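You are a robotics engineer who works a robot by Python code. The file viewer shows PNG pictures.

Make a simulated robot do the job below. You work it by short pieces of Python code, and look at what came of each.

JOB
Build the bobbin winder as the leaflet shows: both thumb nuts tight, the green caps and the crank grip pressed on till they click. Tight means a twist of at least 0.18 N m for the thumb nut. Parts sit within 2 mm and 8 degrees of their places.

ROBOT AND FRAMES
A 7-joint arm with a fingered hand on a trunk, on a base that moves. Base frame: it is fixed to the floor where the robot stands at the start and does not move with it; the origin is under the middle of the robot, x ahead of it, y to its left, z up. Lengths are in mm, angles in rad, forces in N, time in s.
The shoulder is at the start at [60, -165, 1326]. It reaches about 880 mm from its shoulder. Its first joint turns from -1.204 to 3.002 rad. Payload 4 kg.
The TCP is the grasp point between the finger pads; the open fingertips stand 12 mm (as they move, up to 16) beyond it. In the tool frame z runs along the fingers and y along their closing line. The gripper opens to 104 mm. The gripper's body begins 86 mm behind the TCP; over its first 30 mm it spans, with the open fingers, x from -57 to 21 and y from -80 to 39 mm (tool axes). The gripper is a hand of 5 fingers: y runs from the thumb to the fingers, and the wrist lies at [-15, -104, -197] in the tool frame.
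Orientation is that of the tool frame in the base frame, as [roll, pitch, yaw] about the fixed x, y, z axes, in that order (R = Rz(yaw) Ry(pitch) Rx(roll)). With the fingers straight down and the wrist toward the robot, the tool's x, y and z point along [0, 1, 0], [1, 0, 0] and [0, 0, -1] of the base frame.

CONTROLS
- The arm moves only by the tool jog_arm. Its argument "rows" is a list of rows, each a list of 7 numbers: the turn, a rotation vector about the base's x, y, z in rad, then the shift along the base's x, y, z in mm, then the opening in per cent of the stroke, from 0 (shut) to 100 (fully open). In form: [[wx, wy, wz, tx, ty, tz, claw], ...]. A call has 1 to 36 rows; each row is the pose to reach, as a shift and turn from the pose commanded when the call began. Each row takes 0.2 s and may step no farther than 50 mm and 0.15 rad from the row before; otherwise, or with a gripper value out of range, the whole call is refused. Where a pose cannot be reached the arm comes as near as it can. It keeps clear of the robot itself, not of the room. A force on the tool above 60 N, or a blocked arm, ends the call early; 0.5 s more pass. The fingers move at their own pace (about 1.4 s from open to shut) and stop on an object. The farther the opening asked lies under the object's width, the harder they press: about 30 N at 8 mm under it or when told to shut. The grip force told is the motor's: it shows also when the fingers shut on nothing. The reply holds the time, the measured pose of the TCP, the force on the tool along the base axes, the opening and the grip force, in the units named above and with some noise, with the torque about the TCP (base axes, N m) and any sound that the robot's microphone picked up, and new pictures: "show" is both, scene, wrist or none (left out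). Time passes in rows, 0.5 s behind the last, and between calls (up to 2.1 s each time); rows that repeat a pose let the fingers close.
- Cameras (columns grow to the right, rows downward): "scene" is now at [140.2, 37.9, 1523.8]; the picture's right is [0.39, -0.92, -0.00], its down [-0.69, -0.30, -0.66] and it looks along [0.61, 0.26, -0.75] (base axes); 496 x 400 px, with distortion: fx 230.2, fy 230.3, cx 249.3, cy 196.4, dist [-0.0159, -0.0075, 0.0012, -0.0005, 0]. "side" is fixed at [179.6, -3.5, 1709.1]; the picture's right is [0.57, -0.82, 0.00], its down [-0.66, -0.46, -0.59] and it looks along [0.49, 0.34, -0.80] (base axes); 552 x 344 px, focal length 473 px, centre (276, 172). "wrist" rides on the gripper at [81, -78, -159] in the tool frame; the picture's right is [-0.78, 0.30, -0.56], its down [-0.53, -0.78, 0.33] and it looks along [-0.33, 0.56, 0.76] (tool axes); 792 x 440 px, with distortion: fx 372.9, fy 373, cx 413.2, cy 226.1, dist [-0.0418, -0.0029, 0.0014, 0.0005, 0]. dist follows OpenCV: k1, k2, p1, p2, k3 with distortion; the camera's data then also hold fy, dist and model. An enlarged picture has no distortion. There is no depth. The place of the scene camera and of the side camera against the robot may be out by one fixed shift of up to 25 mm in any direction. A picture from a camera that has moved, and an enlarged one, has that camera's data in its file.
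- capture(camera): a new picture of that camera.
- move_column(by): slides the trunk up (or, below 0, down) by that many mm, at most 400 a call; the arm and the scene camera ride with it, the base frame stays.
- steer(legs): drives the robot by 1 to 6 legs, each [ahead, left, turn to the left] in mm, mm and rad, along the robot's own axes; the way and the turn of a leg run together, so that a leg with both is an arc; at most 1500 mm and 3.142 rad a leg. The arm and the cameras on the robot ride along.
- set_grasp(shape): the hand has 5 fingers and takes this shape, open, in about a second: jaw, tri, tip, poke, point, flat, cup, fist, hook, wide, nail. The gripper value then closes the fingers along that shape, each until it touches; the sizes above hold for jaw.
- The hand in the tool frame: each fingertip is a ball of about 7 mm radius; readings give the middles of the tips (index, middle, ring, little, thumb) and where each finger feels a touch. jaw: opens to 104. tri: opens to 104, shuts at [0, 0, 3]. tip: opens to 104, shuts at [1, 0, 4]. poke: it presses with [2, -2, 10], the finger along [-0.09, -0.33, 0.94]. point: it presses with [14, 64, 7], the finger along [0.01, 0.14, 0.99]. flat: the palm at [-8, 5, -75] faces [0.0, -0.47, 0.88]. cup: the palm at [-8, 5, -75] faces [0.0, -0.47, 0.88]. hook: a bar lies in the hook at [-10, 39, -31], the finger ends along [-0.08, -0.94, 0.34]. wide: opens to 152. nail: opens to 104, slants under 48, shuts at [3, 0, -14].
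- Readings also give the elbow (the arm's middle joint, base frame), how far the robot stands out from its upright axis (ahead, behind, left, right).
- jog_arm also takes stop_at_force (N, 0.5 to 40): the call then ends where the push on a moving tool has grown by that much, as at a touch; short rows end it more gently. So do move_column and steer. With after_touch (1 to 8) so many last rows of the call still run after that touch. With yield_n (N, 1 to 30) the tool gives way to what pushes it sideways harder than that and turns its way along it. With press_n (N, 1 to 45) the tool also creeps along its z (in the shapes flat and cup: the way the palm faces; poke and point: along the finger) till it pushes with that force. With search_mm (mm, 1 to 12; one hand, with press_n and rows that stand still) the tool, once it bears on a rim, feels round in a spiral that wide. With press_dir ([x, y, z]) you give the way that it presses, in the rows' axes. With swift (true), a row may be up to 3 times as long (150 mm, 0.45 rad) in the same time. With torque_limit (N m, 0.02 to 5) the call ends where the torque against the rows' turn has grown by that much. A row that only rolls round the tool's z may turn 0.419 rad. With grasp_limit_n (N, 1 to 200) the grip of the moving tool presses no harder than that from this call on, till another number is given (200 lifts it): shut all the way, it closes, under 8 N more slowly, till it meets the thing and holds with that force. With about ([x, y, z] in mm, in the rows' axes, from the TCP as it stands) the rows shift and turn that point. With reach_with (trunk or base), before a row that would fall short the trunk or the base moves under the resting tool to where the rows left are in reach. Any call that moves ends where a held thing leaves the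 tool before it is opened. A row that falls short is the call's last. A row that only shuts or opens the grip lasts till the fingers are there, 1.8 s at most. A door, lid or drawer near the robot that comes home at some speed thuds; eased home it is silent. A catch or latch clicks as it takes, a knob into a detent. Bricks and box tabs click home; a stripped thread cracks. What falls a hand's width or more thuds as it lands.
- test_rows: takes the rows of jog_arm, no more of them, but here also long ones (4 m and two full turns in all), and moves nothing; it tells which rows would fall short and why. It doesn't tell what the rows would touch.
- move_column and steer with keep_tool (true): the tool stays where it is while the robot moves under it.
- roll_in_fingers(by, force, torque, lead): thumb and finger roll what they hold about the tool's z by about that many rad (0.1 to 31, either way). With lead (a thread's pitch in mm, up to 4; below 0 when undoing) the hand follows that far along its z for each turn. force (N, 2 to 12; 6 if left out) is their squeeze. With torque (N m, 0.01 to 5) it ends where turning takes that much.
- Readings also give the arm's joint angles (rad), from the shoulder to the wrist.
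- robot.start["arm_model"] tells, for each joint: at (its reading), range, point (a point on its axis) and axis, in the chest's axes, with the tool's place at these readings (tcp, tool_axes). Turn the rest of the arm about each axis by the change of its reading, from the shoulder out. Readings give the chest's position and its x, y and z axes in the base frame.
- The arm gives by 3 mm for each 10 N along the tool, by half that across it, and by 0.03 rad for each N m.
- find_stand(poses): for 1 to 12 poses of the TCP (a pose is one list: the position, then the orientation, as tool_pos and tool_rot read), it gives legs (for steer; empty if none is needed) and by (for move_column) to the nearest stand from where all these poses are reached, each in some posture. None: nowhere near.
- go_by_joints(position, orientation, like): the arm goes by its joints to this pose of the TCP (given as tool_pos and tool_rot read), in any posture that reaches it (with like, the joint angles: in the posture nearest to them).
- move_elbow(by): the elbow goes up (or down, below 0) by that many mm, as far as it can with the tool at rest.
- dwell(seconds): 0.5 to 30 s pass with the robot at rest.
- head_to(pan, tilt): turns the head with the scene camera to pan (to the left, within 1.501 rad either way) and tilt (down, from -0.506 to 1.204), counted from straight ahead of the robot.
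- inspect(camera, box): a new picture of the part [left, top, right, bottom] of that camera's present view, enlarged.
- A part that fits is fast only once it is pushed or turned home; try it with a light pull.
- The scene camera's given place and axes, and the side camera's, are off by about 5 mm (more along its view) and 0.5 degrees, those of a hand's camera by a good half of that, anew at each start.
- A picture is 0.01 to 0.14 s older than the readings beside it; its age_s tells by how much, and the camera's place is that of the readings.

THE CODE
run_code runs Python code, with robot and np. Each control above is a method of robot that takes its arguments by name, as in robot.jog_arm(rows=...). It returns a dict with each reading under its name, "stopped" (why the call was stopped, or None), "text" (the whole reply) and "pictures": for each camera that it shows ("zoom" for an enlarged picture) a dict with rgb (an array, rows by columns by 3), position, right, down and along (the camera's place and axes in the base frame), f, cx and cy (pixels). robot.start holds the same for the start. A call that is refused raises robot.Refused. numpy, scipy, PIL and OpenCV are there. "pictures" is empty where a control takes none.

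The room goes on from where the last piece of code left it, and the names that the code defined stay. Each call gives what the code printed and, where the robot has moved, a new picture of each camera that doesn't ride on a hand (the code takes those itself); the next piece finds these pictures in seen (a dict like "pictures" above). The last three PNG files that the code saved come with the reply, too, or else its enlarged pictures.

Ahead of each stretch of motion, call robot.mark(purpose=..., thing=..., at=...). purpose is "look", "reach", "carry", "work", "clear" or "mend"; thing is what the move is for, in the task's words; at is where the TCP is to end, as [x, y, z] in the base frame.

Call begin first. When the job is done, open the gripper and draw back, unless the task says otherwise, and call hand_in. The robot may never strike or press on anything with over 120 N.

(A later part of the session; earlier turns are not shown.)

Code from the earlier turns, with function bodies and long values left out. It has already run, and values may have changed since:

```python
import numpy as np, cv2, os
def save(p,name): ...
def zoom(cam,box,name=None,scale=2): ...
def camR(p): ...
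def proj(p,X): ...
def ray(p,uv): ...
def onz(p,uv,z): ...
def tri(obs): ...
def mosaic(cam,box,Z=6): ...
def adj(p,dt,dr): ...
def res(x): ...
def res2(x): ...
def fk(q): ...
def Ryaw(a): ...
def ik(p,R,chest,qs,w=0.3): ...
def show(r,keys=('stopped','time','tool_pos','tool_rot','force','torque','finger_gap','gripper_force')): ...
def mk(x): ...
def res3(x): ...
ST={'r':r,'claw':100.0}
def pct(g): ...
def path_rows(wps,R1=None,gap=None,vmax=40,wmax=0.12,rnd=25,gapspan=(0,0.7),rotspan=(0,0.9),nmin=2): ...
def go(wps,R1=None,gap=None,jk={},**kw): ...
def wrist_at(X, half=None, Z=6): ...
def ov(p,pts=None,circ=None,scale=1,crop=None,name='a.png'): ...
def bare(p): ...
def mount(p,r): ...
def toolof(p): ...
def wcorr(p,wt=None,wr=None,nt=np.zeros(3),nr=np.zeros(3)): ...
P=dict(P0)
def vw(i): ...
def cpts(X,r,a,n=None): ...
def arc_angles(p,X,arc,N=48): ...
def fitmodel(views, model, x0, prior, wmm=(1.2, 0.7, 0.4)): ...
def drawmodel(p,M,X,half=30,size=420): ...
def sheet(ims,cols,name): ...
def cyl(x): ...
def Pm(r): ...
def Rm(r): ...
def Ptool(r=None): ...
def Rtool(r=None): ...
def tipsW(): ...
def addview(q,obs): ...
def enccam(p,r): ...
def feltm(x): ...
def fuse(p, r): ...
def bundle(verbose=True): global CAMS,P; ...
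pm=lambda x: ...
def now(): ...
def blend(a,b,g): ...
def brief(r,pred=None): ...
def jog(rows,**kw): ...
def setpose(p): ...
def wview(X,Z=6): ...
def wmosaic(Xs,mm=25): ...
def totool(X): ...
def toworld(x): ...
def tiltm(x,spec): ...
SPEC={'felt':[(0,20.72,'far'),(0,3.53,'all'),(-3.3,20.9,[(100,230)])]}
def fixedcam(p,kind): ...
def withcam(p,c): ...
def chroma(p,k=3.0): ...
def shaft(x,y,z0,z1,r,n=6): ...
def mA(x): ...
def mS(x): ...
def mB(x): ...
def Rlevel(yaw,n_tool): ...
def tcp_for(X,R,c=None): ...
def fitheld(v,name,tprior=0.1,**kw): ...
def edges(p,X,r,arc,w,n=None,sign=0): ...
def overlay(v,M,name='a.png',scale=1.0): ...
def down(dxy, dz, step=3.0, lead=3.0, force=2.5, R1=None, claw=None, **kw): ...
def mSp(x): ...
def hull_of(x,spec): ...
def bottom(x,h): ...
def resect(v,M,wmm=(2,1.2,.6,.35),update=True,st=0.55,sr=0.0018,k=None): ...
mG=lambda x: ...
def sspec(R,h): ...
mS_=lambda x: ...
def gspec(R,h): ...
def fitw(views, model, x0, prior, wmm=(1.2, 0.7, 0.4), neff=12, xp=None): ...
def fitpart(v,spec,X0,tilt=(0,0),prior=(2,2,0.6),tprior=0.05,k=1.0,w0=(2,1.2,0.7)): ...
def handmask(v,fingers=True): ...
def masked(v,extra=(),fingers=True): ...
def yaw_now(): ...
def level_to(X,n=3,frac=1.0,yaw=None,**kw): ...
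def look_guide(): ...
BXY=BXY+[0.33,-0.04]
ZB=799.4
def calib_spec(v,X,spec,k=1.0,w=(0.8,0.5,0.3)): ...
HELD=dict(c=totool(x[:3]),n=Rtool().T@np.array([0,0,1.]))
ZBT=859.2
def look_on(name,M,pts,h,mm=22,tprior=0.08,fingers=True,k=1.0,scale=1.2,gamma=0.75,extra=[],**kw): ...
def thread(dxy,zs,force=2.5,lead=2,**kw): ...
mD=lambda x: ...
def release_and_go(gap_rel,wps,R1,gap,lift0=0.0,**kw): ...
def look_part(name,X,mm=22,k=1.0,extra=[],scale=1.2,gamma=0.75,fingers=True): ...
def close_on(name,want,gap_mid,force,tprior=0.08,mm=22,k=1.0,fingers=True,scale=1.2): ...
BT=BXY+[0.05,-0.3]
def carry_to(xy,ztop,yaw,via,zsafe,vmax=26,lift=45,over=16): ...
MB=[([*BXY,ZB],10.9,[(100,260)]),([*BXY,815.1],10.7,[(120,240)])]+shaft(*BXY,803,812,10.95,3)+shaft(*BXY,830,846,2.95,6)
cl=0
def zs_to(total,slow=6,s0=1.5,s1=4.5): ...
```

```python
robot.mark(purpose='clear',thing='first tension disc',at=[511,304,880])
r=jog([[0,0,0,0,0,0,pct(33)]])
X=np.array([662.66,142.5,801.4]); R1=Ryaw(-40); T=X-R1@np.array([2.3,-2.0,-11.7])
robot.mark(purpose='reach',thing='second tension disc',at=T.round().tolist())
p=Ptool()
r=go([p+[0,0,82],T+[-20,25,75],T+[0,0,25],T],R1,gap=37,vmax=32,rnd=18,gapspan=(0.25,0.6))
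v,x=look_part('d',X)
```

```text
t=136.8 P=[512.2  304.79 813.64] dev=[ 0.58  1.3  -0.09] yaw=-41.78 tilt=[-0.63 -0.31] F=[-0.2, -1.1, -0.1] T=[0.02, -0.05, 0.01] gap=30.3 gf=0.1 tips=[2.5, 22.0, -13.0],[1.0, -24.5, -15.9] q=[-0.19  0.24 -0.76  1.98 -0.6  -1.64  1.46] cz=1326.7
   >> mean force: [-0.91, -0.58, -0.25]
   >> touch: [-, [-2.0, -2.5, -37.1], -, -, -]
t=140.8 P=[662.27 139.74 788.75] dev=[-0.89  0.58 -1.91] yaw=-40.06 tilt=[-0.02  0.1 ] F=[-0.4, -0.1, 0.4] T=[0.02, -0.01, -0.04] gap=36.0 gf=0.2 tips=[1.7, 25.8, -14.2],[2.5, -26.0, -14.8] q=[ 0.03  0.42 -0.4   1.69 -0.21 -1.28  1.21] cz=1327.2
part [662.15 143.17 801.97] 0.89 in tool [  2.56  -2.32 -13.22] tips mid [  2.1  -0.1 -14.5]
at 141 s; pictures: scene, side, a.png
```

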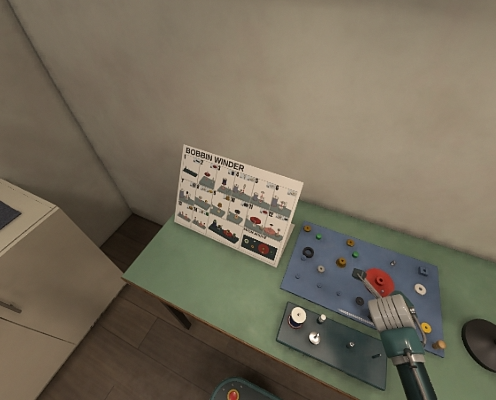

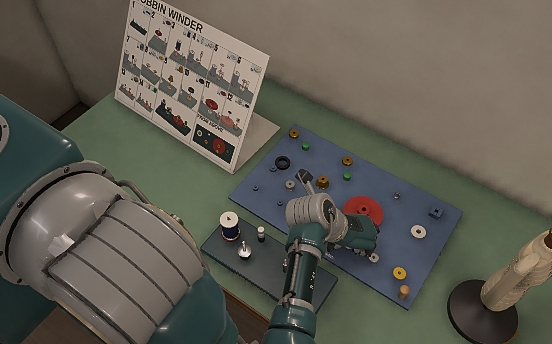

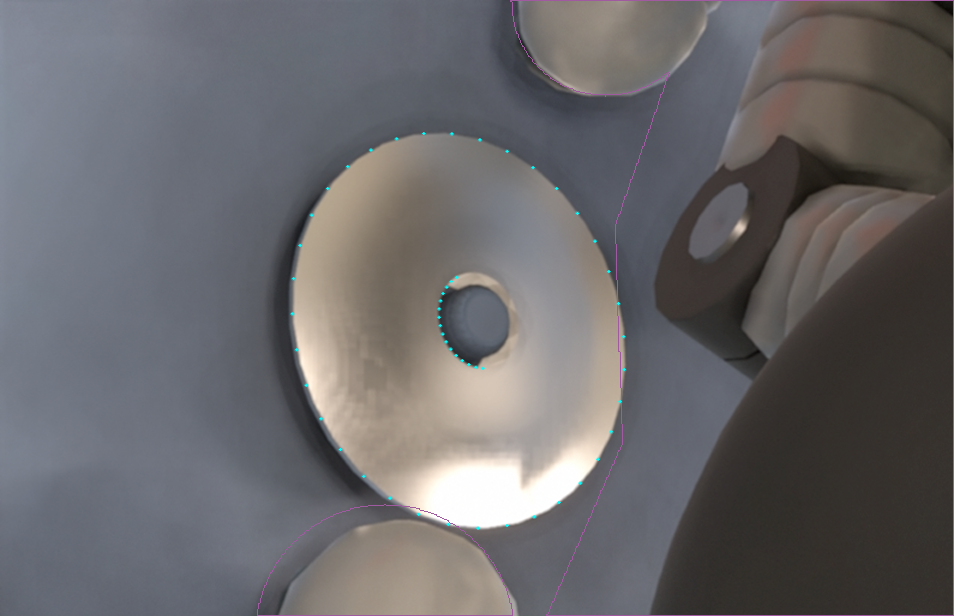

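```python
def grab_lift(name,want,gap_mid,force,lift=(3,9),purpose_thing=None,at=None,**kw):
    d=Rtool()@(HELD['c']-np.array(want)); X=toworld(HELD['c'])
    r=jog([[0,0,0,*d,pct(gap_mid)],[0,0,0,*d,0]],grasp_limit_n=force)
    HELD.update(c=totool(X),n=Rtool().T@np.array([0,0,1.]))
    v=masked(wmosaic([X],kw.get('mm',22)),fingers=kw.get('fingers',True)); x=fitheld(v,name,tprior=0.06,k=kw.get('k',1.0))
    ok=np.hypot(*x[3:])<0.12 and 'touch' in r['text']
    if not ok:
        overlay(v,tiltm(x,SPEC[name])); print('NOT LIFTED'); return v,x
    robot.mark(purpose='carry',thing=purpose_thing,at=at)
    r=jog([[0,0,0,0,0,z,0] for z in lift])
    return look_on(name,[],[],4,tprior=0.1,**kw)
v,x=grab_lift('d',[2.4,-2.2,-12.4],34,4,purpose_thing='second tension disc onto the tension stud',at=[511,304,817])
```

```text
t=142.3 P=[662.63 139.71 789.92] dev=[ 0.69 -0.46  0.71] yaw=-40.10 tilt=[0.   0.09] F=[-0.3, 0.4, 1.3] T=[0.04, -0.01, -0.03] gap=22.0 gf=3.6 tips=[1.9, 17.9, -13.9],[1.8, -19.8, -14.6] q=[ 0.03  0.42 -0.4   1.69 -0.21 -1.29  1.21] cz=1327.2
   >> touch: [[1.6, 12.9, -7.8], -, -, -, [6.4, -14.8, -8.0]]
held [663.71 143.6  801.64] tilt deg [ 0.61 -0.2 ] q 0.93 in tool [  3.69  -1.69 -11.71] change [1.34 0.92 0.34]
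t=143.2 P=[662.5  139.91 799.19] dev=[-0.26  0.41  0.53] yaw=-40.13 tilt=[0.03 0.09] F=[-0.3, 0.5, 0.2] T=[0.01, -0.02, -0.02] gap=20.5 gf=3.2 tips=[3.2, 16.9, -13.3],[2.3, -19.6, -15.0] q=[ 0.03  0.42 -0.39  1.72 -0.2  -1.31  1.2 ] cz=1327.2
   >> touch: [[0.2, 12.0, -7.7], -, -, -, [0.3, -14.1, -7.0]]
held [664.09 144.93 809.98] tilt deg [7.02 8.29] q 0.98 in tool [  4.88  -2.03 -10.78] change [ 1.19 -0.34  0.93]
bottom [663.61 144.36 806.05]
at 143 s; pictures: scene, side, a.png
```

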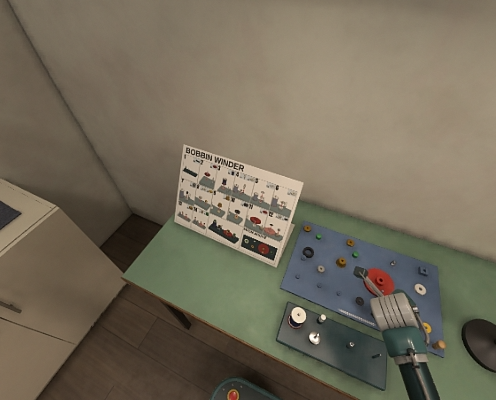

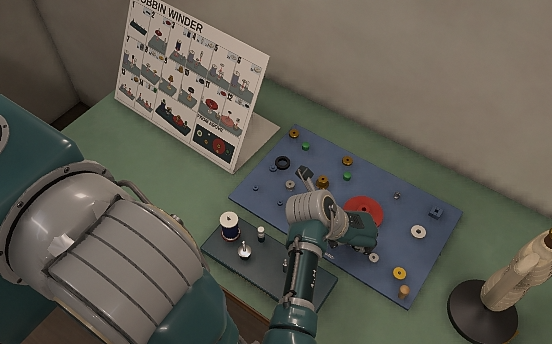

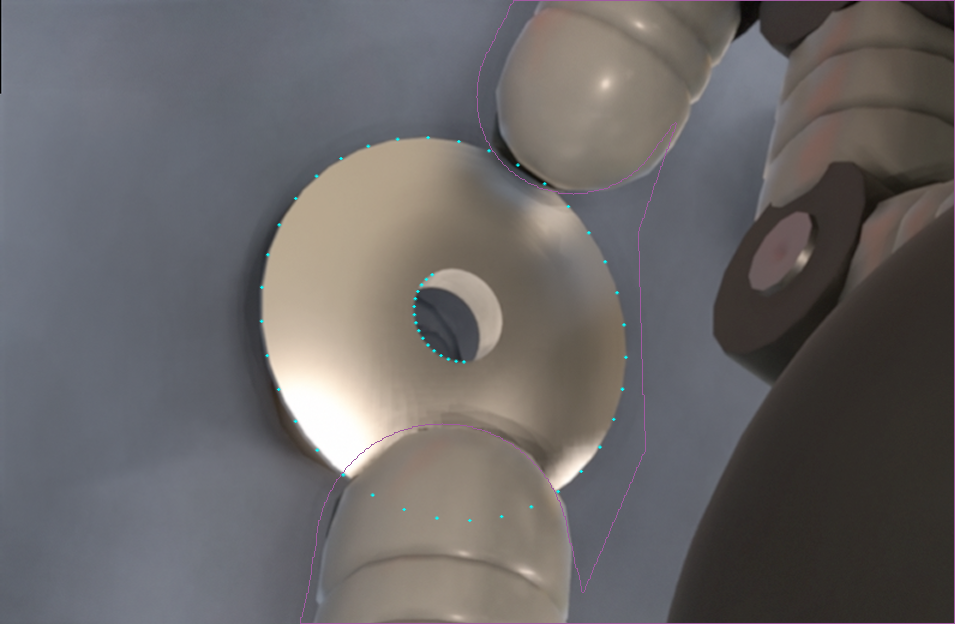

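```python
robot.mark(purpose='mend',thing='regrip the tilted tension disc on its peg',at=[662,139,790])
d=Rtool()@np.array([-1.0,0,0])
r=thread(d[:2],[2,4,6,7.5,9,9.8],force=2.5,lead=1)
r=jog([[0,0,0,0,0,0,pct(32)]])
v,x=look_part('d',X)
```

```text
t=144.6 P=[662.32 138.96 790.3 ] dev=[ 0.94 -0.37  1.83] yaw=-40.12 tilt=[0.06 0.1 ] F=[-1.2, 0.2, 1.2] T=[-0.01, 0.02, -0.01] gap=20.6 gf=2.9 tips=[3.1, 16.8, -14.1],[2.3, -19.6, -15.0] q=[ 0.03  0.42 -0.4   1.69 -0.21 -1.29  1.21] cz=1327.2
   >> touch: [[0.0, 13.1, -7.8], -, -, -, [3.6, -13.9, -7.8]]
t=146.0 P=[662.13 139.09 789.83] dev=[-0.38  0.26 -0.95] yaw=-40.11 tilt=[-0.01  0.13] F=[-0.8, -1.0, 0.4] T=[-0.01, 0.0, -0.01] gap=31.9 gf=0.1 tips=[1.8, 24.3, -13.1],[1.4, -23.7, -15.4] q=[ 0.03  0.42 -0.4   1.69 -0.21 -1.29  1.21] cz=1327.2
   >> mean force: [-0.25, 0.09, 0.89]
part [663.27 143.35 801.93] 0.92 in tool [  4.01  -1.89 -12.09] tips mid [  1.6    0.3  -14.25]
at 146 s; pictures: scene, side, a.png
```

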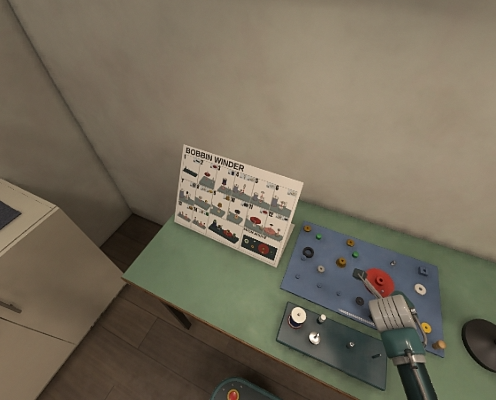

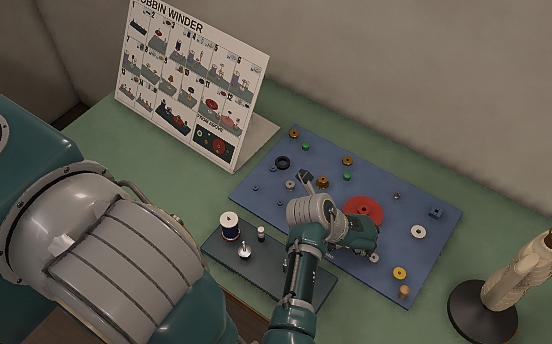

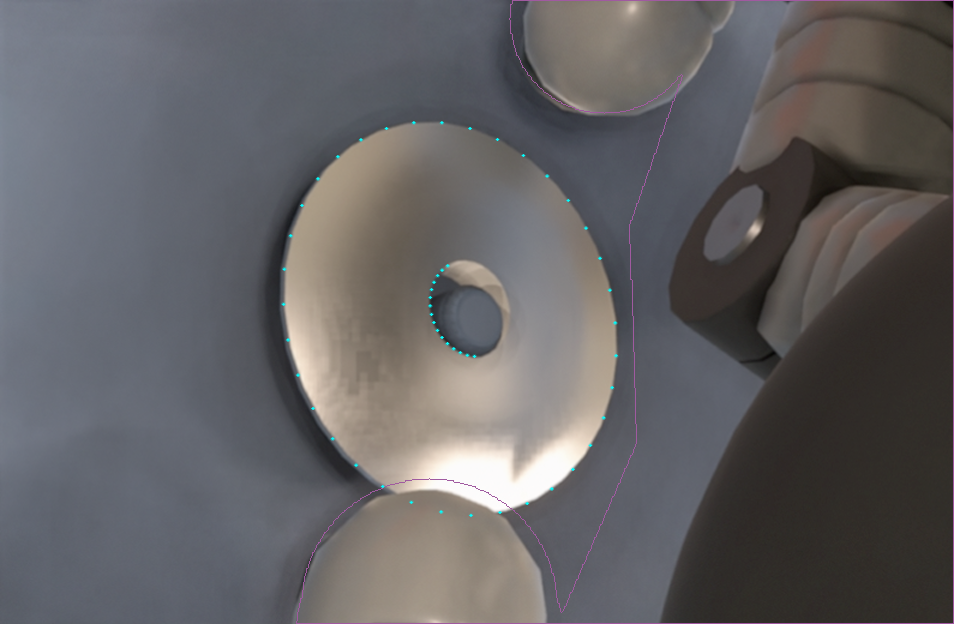

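```python
d=Rtool()@np.array([2.4,0,0.2])
r=jog([[0,0,0,*d,ST['claw']]])
v,x=look_part('d',X)
```

```text
t=146.6 P=[663.58 140.75 789.59] dev=[-0.19 -0.35 -0.08] yaw=-40.13 tilt=[0.02 0.12] F=[0.4, -0.6, -0.2] T=[-0.01, 0.03, 0.04] gap=32.2 gf=0.0 tips=[1.8, 24.3, -13.1],[1.4, -23.7, -15.4] q=[ 0.03  0.41 -0.4   1.69 -0.21 -1.29  1.21] cz=1327.2
part [663.63 143.67 802.16] 0.9 in tool [  2.28  -1.86 -12.57] tips mid [  1.6    0.3  -14.25]
at 147 s; pictures: scene, side, a.png
```

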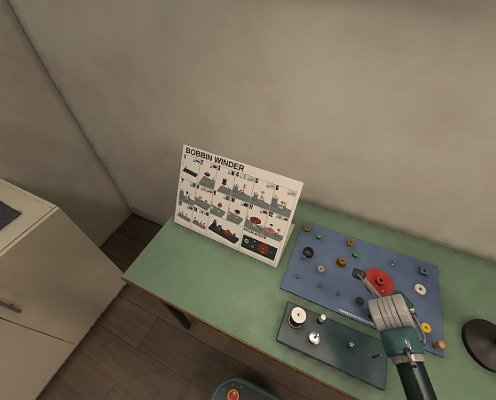

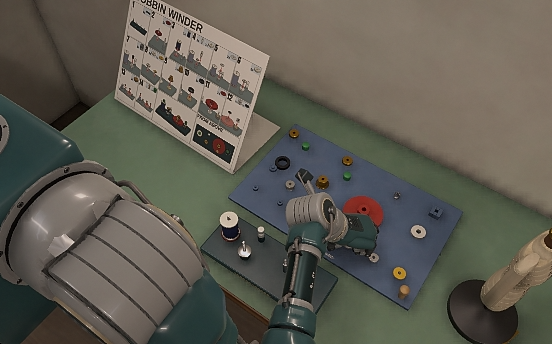

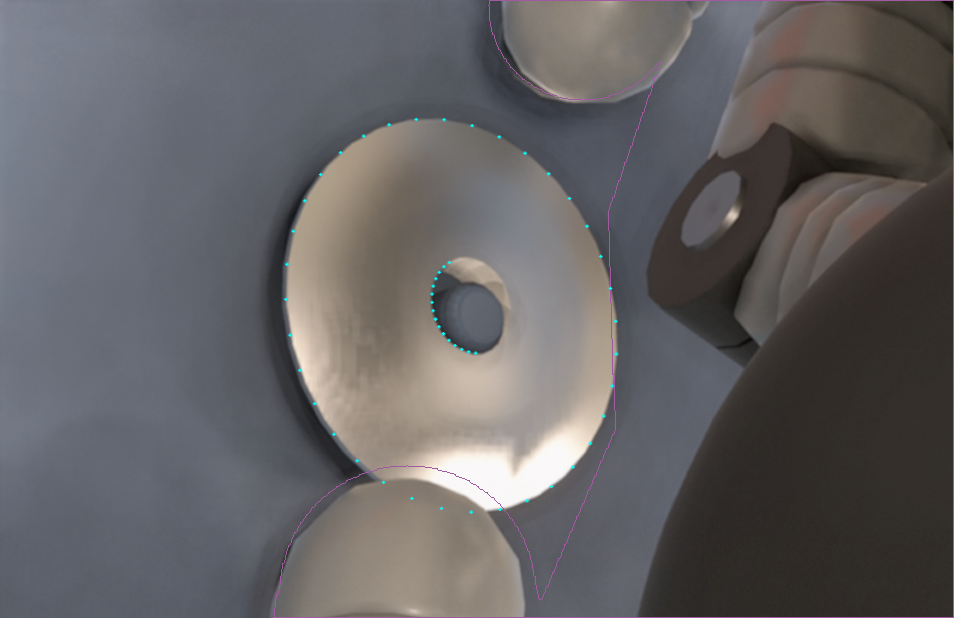

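```python
v,x=grab_lift('d',HELD['c'].copy(),30,4,purpose_thing='second tension disc onto the tension stud',at=[511,304,817])
```

```text
t=148.1 P=[663.45 140.58 789.96] dev=[-0.27 -0.34  0.74] yaw=-40.14 tilt=[0.01 0.12] F=[-0.6, -0.6, 2.4] T=[0.01, -0.01, 0.04] gap=19.7 gf=4.0 tips=[2.3, 17.4, -13.2],[2.6, -19.6, -14.8] q=[ 0.03  0.41 -0.4   1.69 -0.21 -1.29  1.21] cz=1327.2
   >> mean force: [-0.15, -0.04, 0.72]
   >> touch: [[0.0, 11.3, -8.2], -, -, -, [1.4, -13.9, -8.0]]
held [663.81 143.85 801.94] tilt deg [0.24 0.22] q 0.93 in tool [  2.75  -1.84 -11.97] change [0.26 0.03 0.22]
t=149.0 P=[663.4  140.72 798.18] dev=[-0.1   0.27 -1.56] yaw=-40.14 tilt=[0.02 0.15] F=[-0.2, -0.2, -0.1] T=[0.06, 0.01, 0.01] gap=19.6 gf=4.0 tips=[2.3, 17.4, -13.2],[2.7, -18.9, -13.8] q=[ 0.03  0.42 -0.39  1.71 -0.2  -1.31  1.2 ] cz=1327.2
   >> touch: [[-0.8, 11.7, -8.1], -, -, -, [-1.1, -13.9, -6.9]]
held [663.94 144.19 809.31] tilt deg [6.36 8.89] q 0.98 in tool [  3.03  -1.84 -11.11] change [ 0.28 -0.01  0.86]
bottom [663.5  143.58 805.38]
at 149 s; pictures: scene, side, a.png
```

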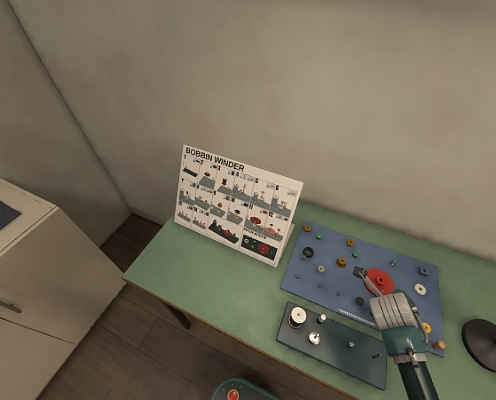

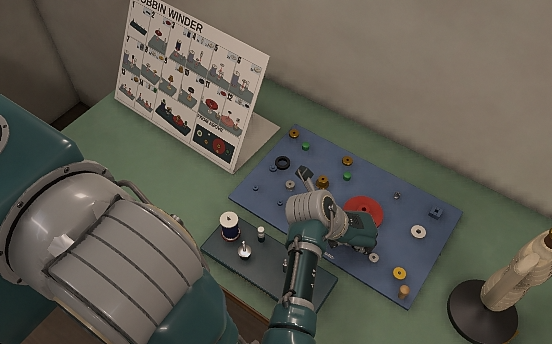

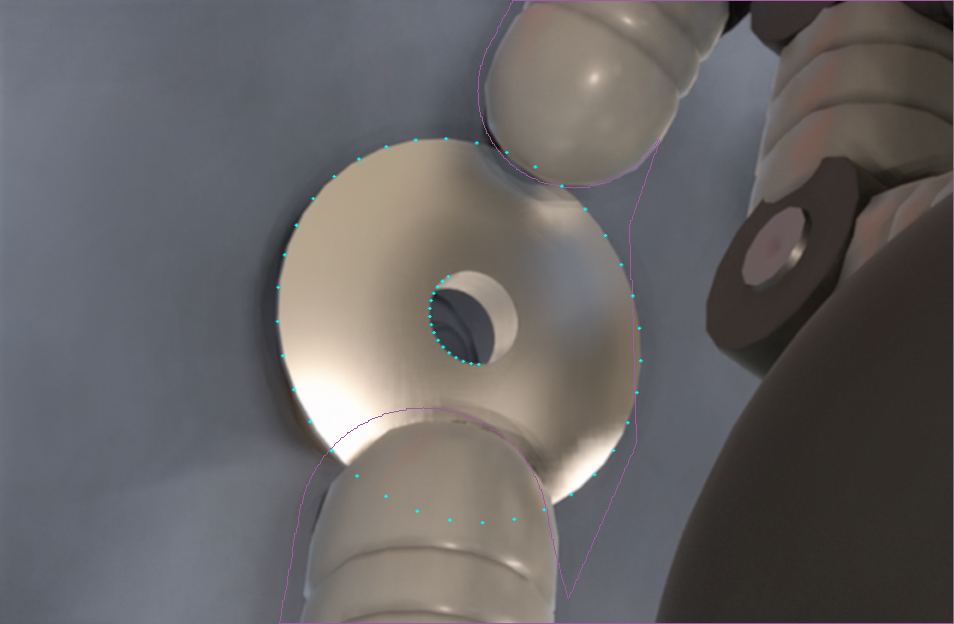

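```python
R1=Rlevel(-42,HELD['n']); T=tcp_for([*BT,ZBT+4+6],R1); p=Ptool()
rows=path_rows([p+[0,0,40],[600,220,878],T+[0,0,16],T],R1,vmax=22,rnd=30); print(len(rows),robot.test_rows(rows=rows)['text'][:60])
r=jog(rows)
MB=[([*BXY,ZB],10.9,[(100,260)])]+shaft(*BXY,803,808,10.95,2)+shaft(*BXY,838,848,2.95,4)+[([*BXY,821.4],14.0,[(60,300)])]
v,x=look_on('d',MB,[[*BXY,ZB]],4,extra=[([*BXY,ZBT],2.2,'all')],prior=(2,2,0.4))
```

```text
18 every row is in reach
fingertips at the last pose, as now be
t=152.9 P=[511.84 304.97 858.16] dev=[-0.57  0.14  0.94] yaw=-41.88 tilt=[6.42 8.66] F=[0.9, -0.1, -0.4] T=[0.0, 0.01, -0.05] gap=19.6 gf=3.9 tips=[2.3, 17.4, -13.2],[2.7, -18.9, -13.8] q=[-0.31  0.27 -0.67  2.18 -0.59 -1.52  1.47] cz=1326.2
   >> touch: [[-1.6, 11.8, -7.8], -, -, -, [-1.3, -13.6, -7.4]]
resect: tool shift [-0.41 -0.63 -0.01] rot mrad [-0.02 -0.45  0.01] N 49 inliers 0.82
held [510.95 306.08 869.  ] tilt deg [2.43 2.4 ] q 0.92 in tool [  2.98  -1.7  -10.45] change [-0.05  0.14  0.66]
bottom [510.78 305.91 865.01]
at 153 s; pictures: scene, side, a.png
```

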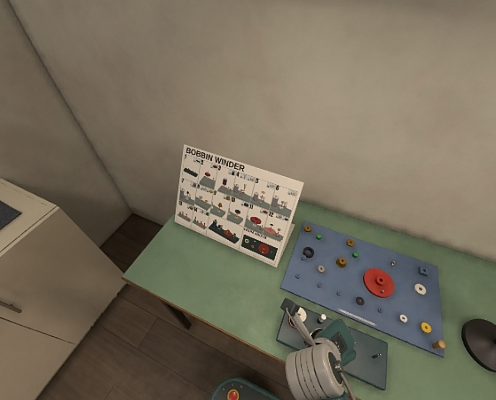

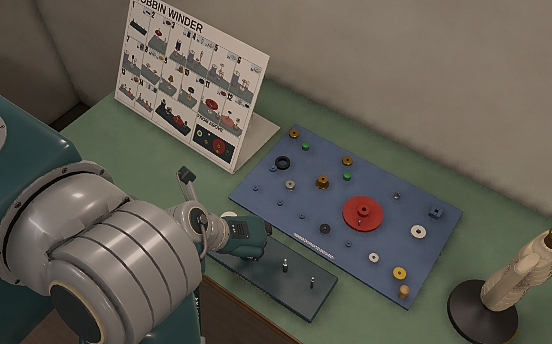

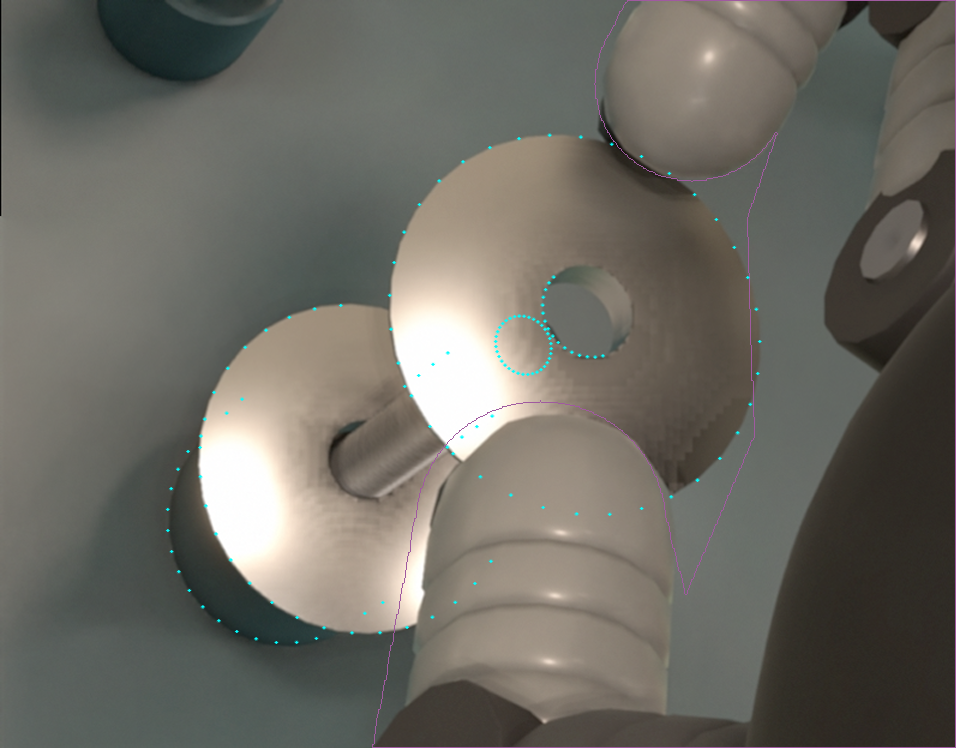

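```python
r=thread([0.7,0.95],[1.8,3.6]+[3.6+z for z in zs_to(37,slow=6)],lead=2)
v,x=look_on('d',MB[:1],[[*BXY,ZB],[*BXY,ZBT]],4,extra=[([*BXY,ZBT],2.2,'all')],prior=(2,2,0.3))
```

```text
t=154.7 P=[512.16 305.97 852.86] dev=[ 0.03  0.67 35.31] yaw=-41.79 tilt=[6.35 8.72] F=[0.3, 0.4, -0.7] T=[-0.02, 0.01, 0.0] gap=19.6 gf=3.8 tips=[2.3, 17.4, -13.2],[2.7, -18.9, -13.8] q=[-0.31  0.27 -0.67  2.16 -0.59 -1.5   1.48] cz=1326.2
   >> touch: [[-1.1, 11.8, -7.5], -, -, -, [-0.3, -14.0, -6.9]]
   >> stopped in row 6: the force on the tool changed by as much as was asked; the commanded pose now lies on the row's line, as far along as the tool got
resect: tool shift [ 0.23 -0.3  -0.  ] rot mrad [-0.21 -0.12 -0.  ] N 22 inliers 0.95
held [511.94 307.3  863.49] tilt deg [2.24 2.56] q 0.9 in tool [  2.88  -1.62 -10.24] change [-0.1   0.08  0.21]
bottom [511.78 307.12 859.49]
at 155 s; pictures: scene, side, a.png
```

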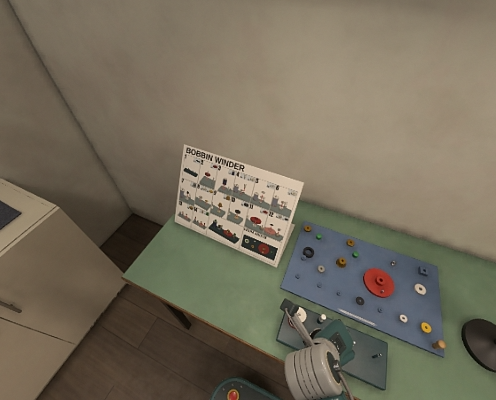

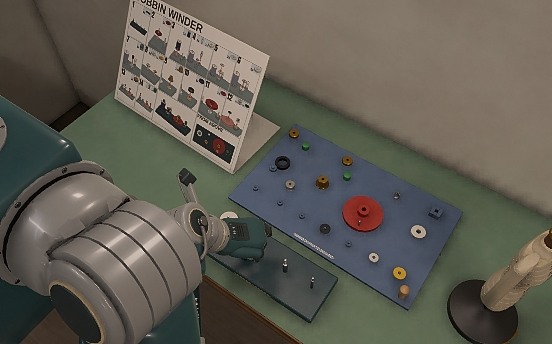

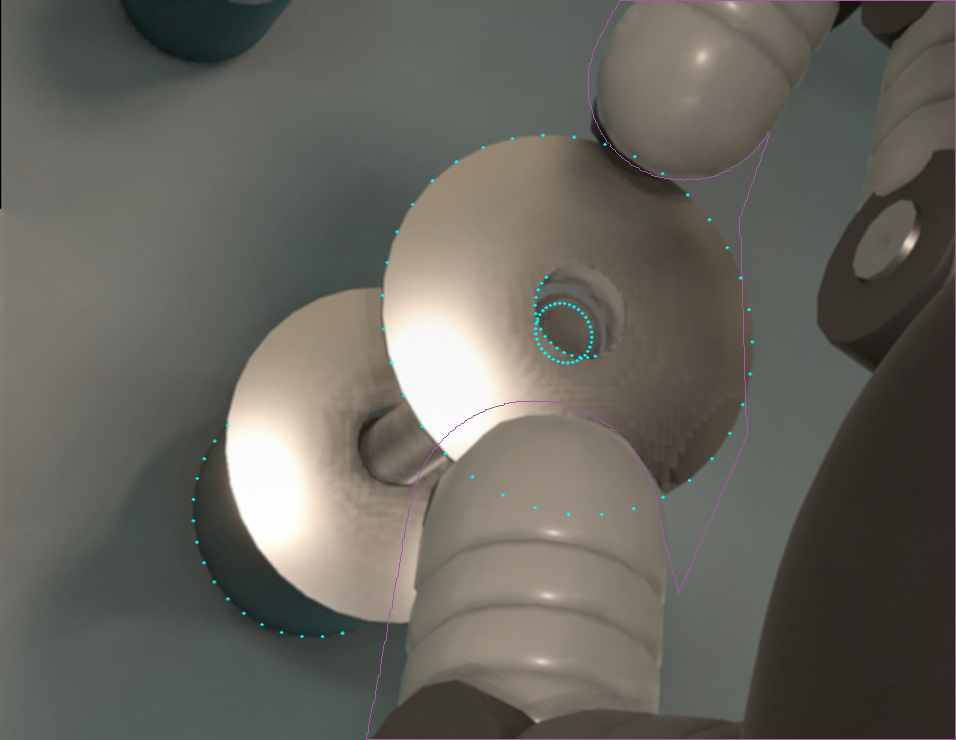

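```python
r=thread([-0.45,-0.35],[0,1,2.2,3.6,5.5]+[5.5+z for z in zs_to(29.5,slow=3,s0=3)],lead=1,force=3)
v,x=look_on('d',MB[:1],[[*BXY,ZB],[*BXY,ZBT]],4,extra=[([*BXY,ZBT],2.2,'all')],prior=(2,2,0.3))
```

```text
t=158.2 P=[512.33 305.47 817.07] dev=[ 0.78  0.28 -1.58] yaw=-41.77 tilt=[6.4  8.71] F=[-0.2, -1.3, 2.6] T=[0.0, 0.01, -0.01] gap=19.6 gf=4.2 tips=[2.3, 17.4, -13.2],[2.8, -20.2, -14.7] q=[-0.32  0.27 -0.66  2.05 -0.6  -1.4   1.54] cz=1326.3
   >> touch: [[-1.3, 11.9, -8.2], -, -, -, [-2.3, -14.1, -7.0]]
resect: tool shift [ 0.39 -0.07  0.04] rot mrad [-0.03 -0.05 -0.01] N 16 inliers 0.94
held [511.86 306.78 827.73] tilt deg [-0.7   0.19] q 0.9 in tool [  2.43  -1.76 -10.31] change [-0.44 -0.14 -0.07]
bottom [511.91 306.77 823.73]
at 158 s; pictures: scene, side, a.png
```

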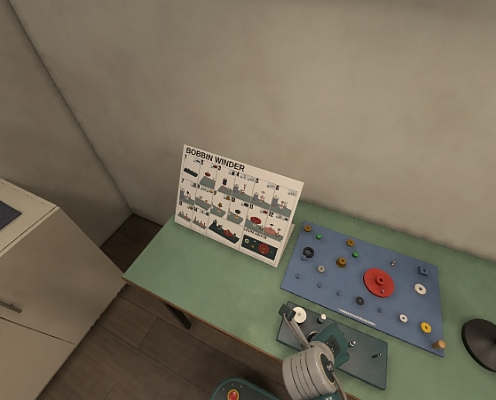

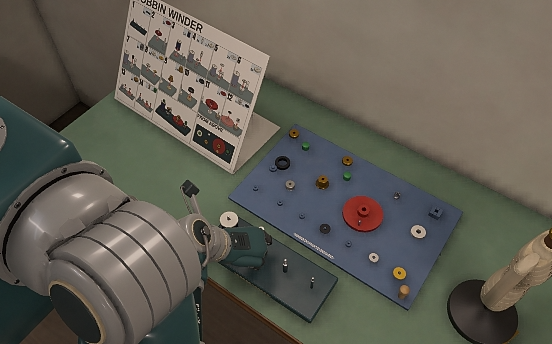

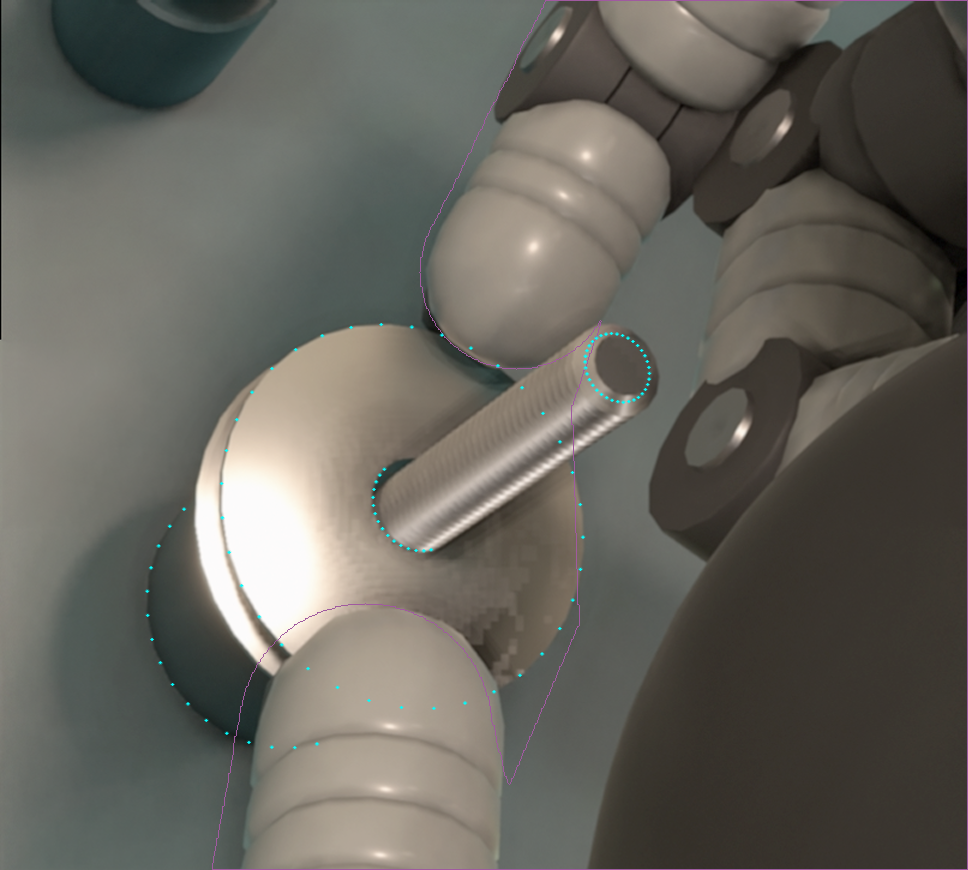

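```python
robot.mark(purpose='clear',thing='second tension disc',at=[512,305,885])
r=jog([[0,0,0,0,0,0.5,pct(33)]])
X=P['w2'].copy(); print(X); R1=Ryaw(-40); T=X-R1@np.array([2.3,-2.0,-11.5])
robot.mark(purpose='reach',thing='second small white washer',at=T.round().tolist())
p=Ptool()
r=go([p+[0,0,80],T+[-20,35,80],T+[0,0,25],T],R1,gap=29,vmax=32,rnd=18,gapspan=(0.25,0.6),rotspan=(0.2,0.8))
v,x=look_part('w',X)
```

```text
t=159.7 P=[512.64 305.6  816.9 ] dev=[-0.16  0.39 -1.43] yaw=-41.78 tilt=[6.38 8.69] F=[0.4, 0.8, 0.9] T=[0.0, -0.04, -0.01] gap=34.1 gf=0.0 tips=[2.0, 24.3, -14.0],[2.2, -24.4, -14.5] q=[-0.32  0.27 -0.66  2.06 -0.6  -1.4   1.54] cz=1326.2
[661.67  82.52 801.41]
t=164.3 P=[661.98  79.46 789.89] dev=[ 0.52 -0.03 -0.04] yaw=-40.07 tilt=[-0.    0.03] F=[-0.2, -0.5, -0.6] T=[0.02, 0.03, -0.04] gap=29.0 gf=0.1 tips=[1.1, 21.7, -13.6],[1.9, -22.3, -15.0] q=[-0.01  0.5  -0.3   1.67 -0.11 -1.2   1.14] cz=1327.2
part [661.54  83.42 801.2 ] 0.99 in tool [  2.75  -2.89 -11.31] tips mid [  1.5  -0.3 -14.3]
at 164 s; pictures: scene, side, a.png
```

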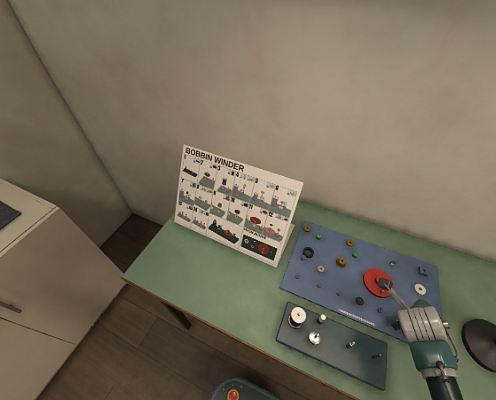

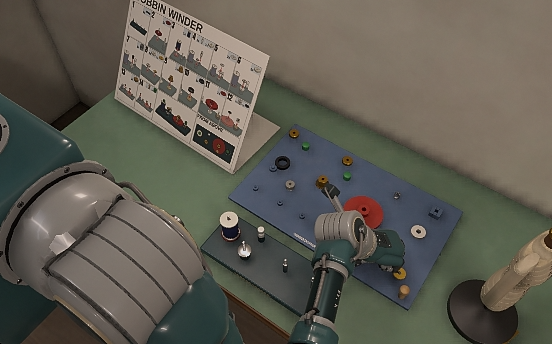

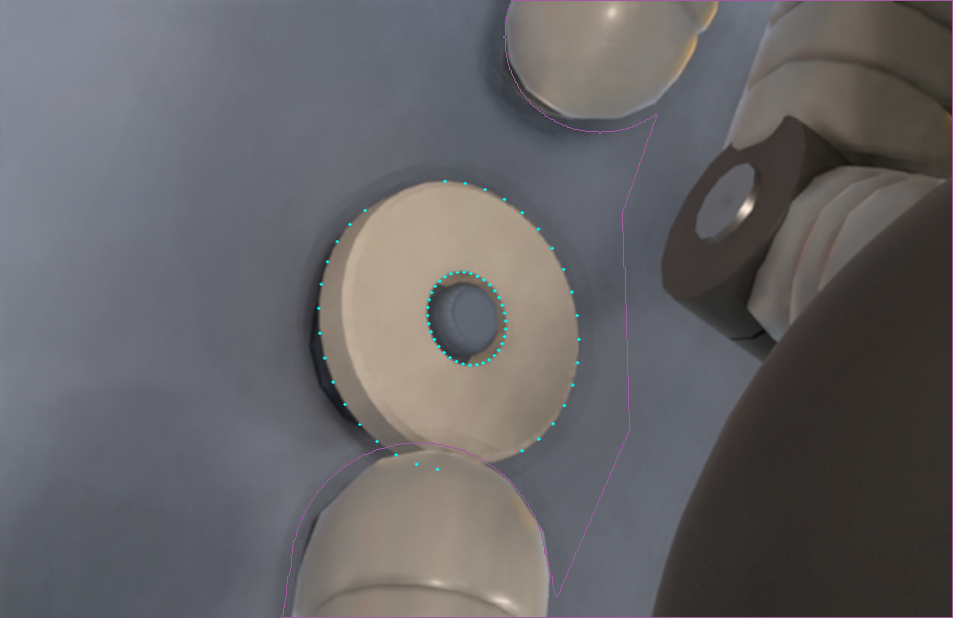

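```python
v,x=grab_lift('w',[2.4,-2.3,-12.0],26,4,purpose_thing='second small white washer onto the tension stud',at=[511,304,821])
```

```text
t=166.0 P=[661.78  80.02 789.8 ] dev=[ 0.05 -0.17  1.2 ] yaw=-40.13 tilt=[0.03 0.06] F=[0.0, 0.5, 2.9] T=[0.01, -0.01, -0.04] gap=13.3 gf=4.1 tips=[3.1, 14.0, -13.1],[3.1, -16.1, -14.3] q=[-0.01  0.5  -0.3   1.67 -0.11 -1.2   1.14] cz=1327.2
   >> touch: [[0.9, 8.5, -7.8], -, -, -, [4.1, -11.6, -9.3]]
held [661.93  83.1  801.2 ] tilt deg [-0.39 -0.05] q 0.97 in tool [  2.46  -1.86 -11.39] change [0.   0.51 0.01]
t=166.9 P=[661.7   80.52 798.58] dev=[-0.16  0.99 -0.45] yaw=-40.14 tilt=[0.05 0.06] F=[0.0, -0.2, 0.4] T=[0.03, -0.02, 0.03] gap=12.8 gf=4.4 tips=[2.5, 13.8, -13.4],[2.8, -16.3, -13.2] q=[-0.01  0.5  -0.29  1.7  -0.11 -1.22  1.14] cz=1327.1
   >> touch: [[1.1, 7.4, -6.7], -, -, -, [4.7, -10.6, -7.0]]
held [661.72  84.34 809.89] tilt deg [-2.01  1.46] q 0.99 in tool [  2.95  -2.44 -11.31] change [ 0.49 -0.58  0.08]
bottom [661.86  84.24 805.9 ]
at 167 s; pictures: scene, side, a.png
```

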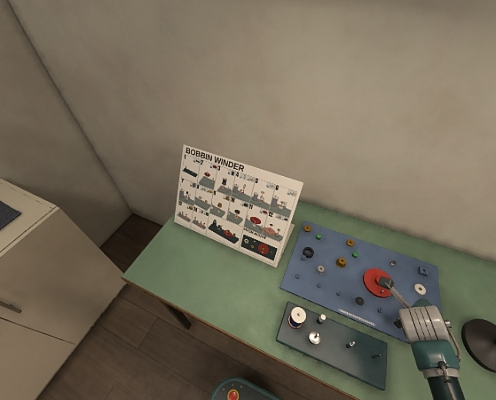

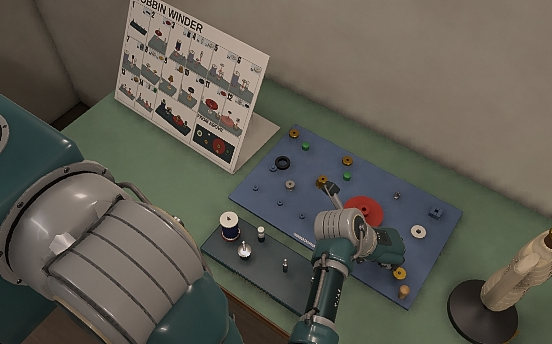

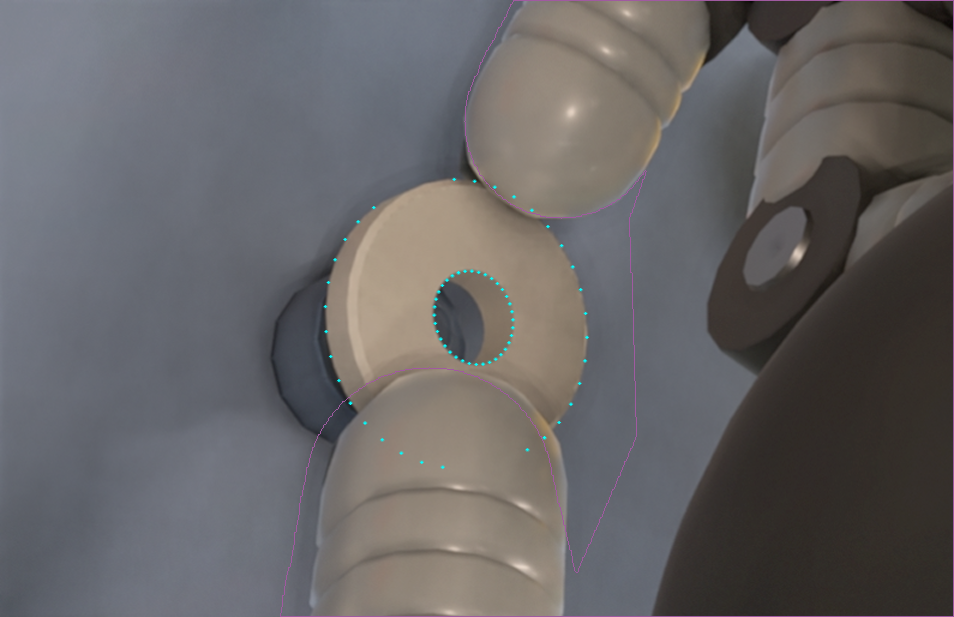

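```python
r=carry_to(BXY,ZBT+4+5,-42,(610,180),880,vmax=28)
MB=[([*BXY,ZB],10.9,[(100,260)])]+shaft(*BXY,803,808,10.95,2)+shaft(*BXY,832,848,2.95,6)
v,x=look_on('w',MB,[[*BXY,ZB]],4,extra=[([*BXY,ZBT],2.2,'all'),([*BXY,821.4],14.0,[(90,270)]),([*BXY,825.4],14.0,[(60,300)])],prior=(2,2,0.3))
```

```text
t=170.7 P=[510.99 303.23 856.56] dev=[ 0.2  -0.43 -0.47] yaw=-41.85 tilt=[-1.78  1.49] F=[-0.7, 0.6, -0.2] T=[0.0, -0.02, -0.02] gap=12.8 gf=4.2 tips=[2.5, 13.8, -13.4],[2.8, -16.3, -13.2] q=[-0.19  0.23 -0.72  2.12 -0.58 -1.74  1.35] cz=1325.4
   >> touch: [[0.8, 7.2, -7.1], -, -, -, [4.5, -11.7, -6.8]]
resect: tool shift [-0.45 -1.1   0.3 ] rot mrad [-0.63 -0.39  0.01] N 36 inliers 0.92
held [511.07 305.62 868.21] tilt deg [-0.85 -0.42] q 0.97 in tool [  2.94  -2.38 -11.26] change [-0.01  0.06  0.05]
bottom [511.13 305.65 864.21]
at 171 s; pictures: scene, side, a.png
```

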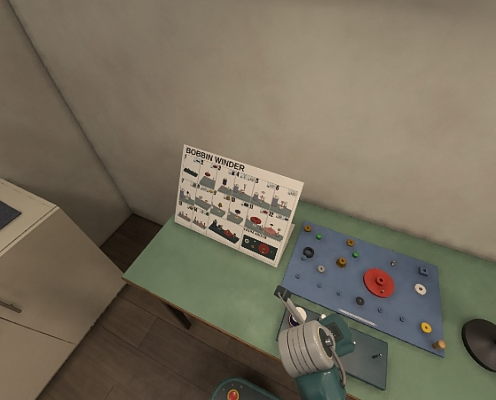

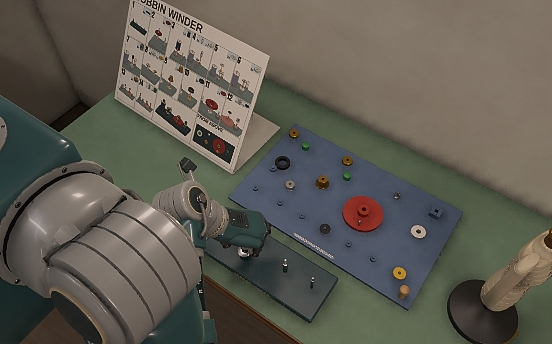

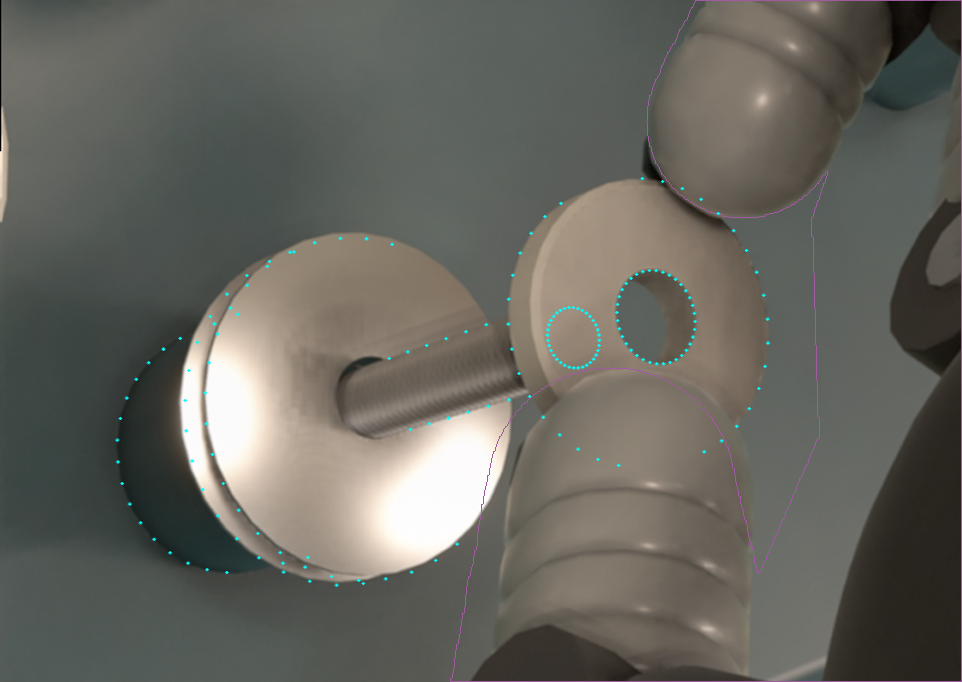

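```python
r=thread([0.3,1.2],[1.6,3.0]+[3.0+z for z in zs_to(32.9,slow=6)],lead=2,force=3)
v,x=look_on('w',MB[:1],[[*BXY,ZB],[*BXY,ZBT]],4,extra=[([*BXY,ZBT],2.2,'all')],prior=(2,2,0.3))
```

```text
t=173.7 P=[510.97 303.77 821.6 ] dev=[0.27 0.88 1.27] yaw=-42.03 tilt=[-1.72  1.49] F=[0.2, -0.7, 0.4] T=[-0.04, 0.01, -0.01] gap=12.8 gf=4.2 tips=[2.5, 13.8, -13.4],[2.8, -16.3, -13.2] q=[-0.2   0.23 -0.73  2.02 -0.57 -1.66  1.43] cz=1325.3
   >> touch: [[1.1, 8.2, -6.7], -, -, -, [3.6, -10.6, -6.5]]
resect: tool shift [-0.51 -0.06 -0.04] rot mrad [-0.04  0.15  0.02] N 22 inliers 1.0
held [511.09 307.41 832.95] tilt deg [-0.83 -1.14] q 0.77 in tool [  3.16  -2.46 -11.31] change [ 0.23 -0.08 -0.05]
bottom [511.15 307.49 828.96]
at 174 s; pictures: scene, side, a.png
```

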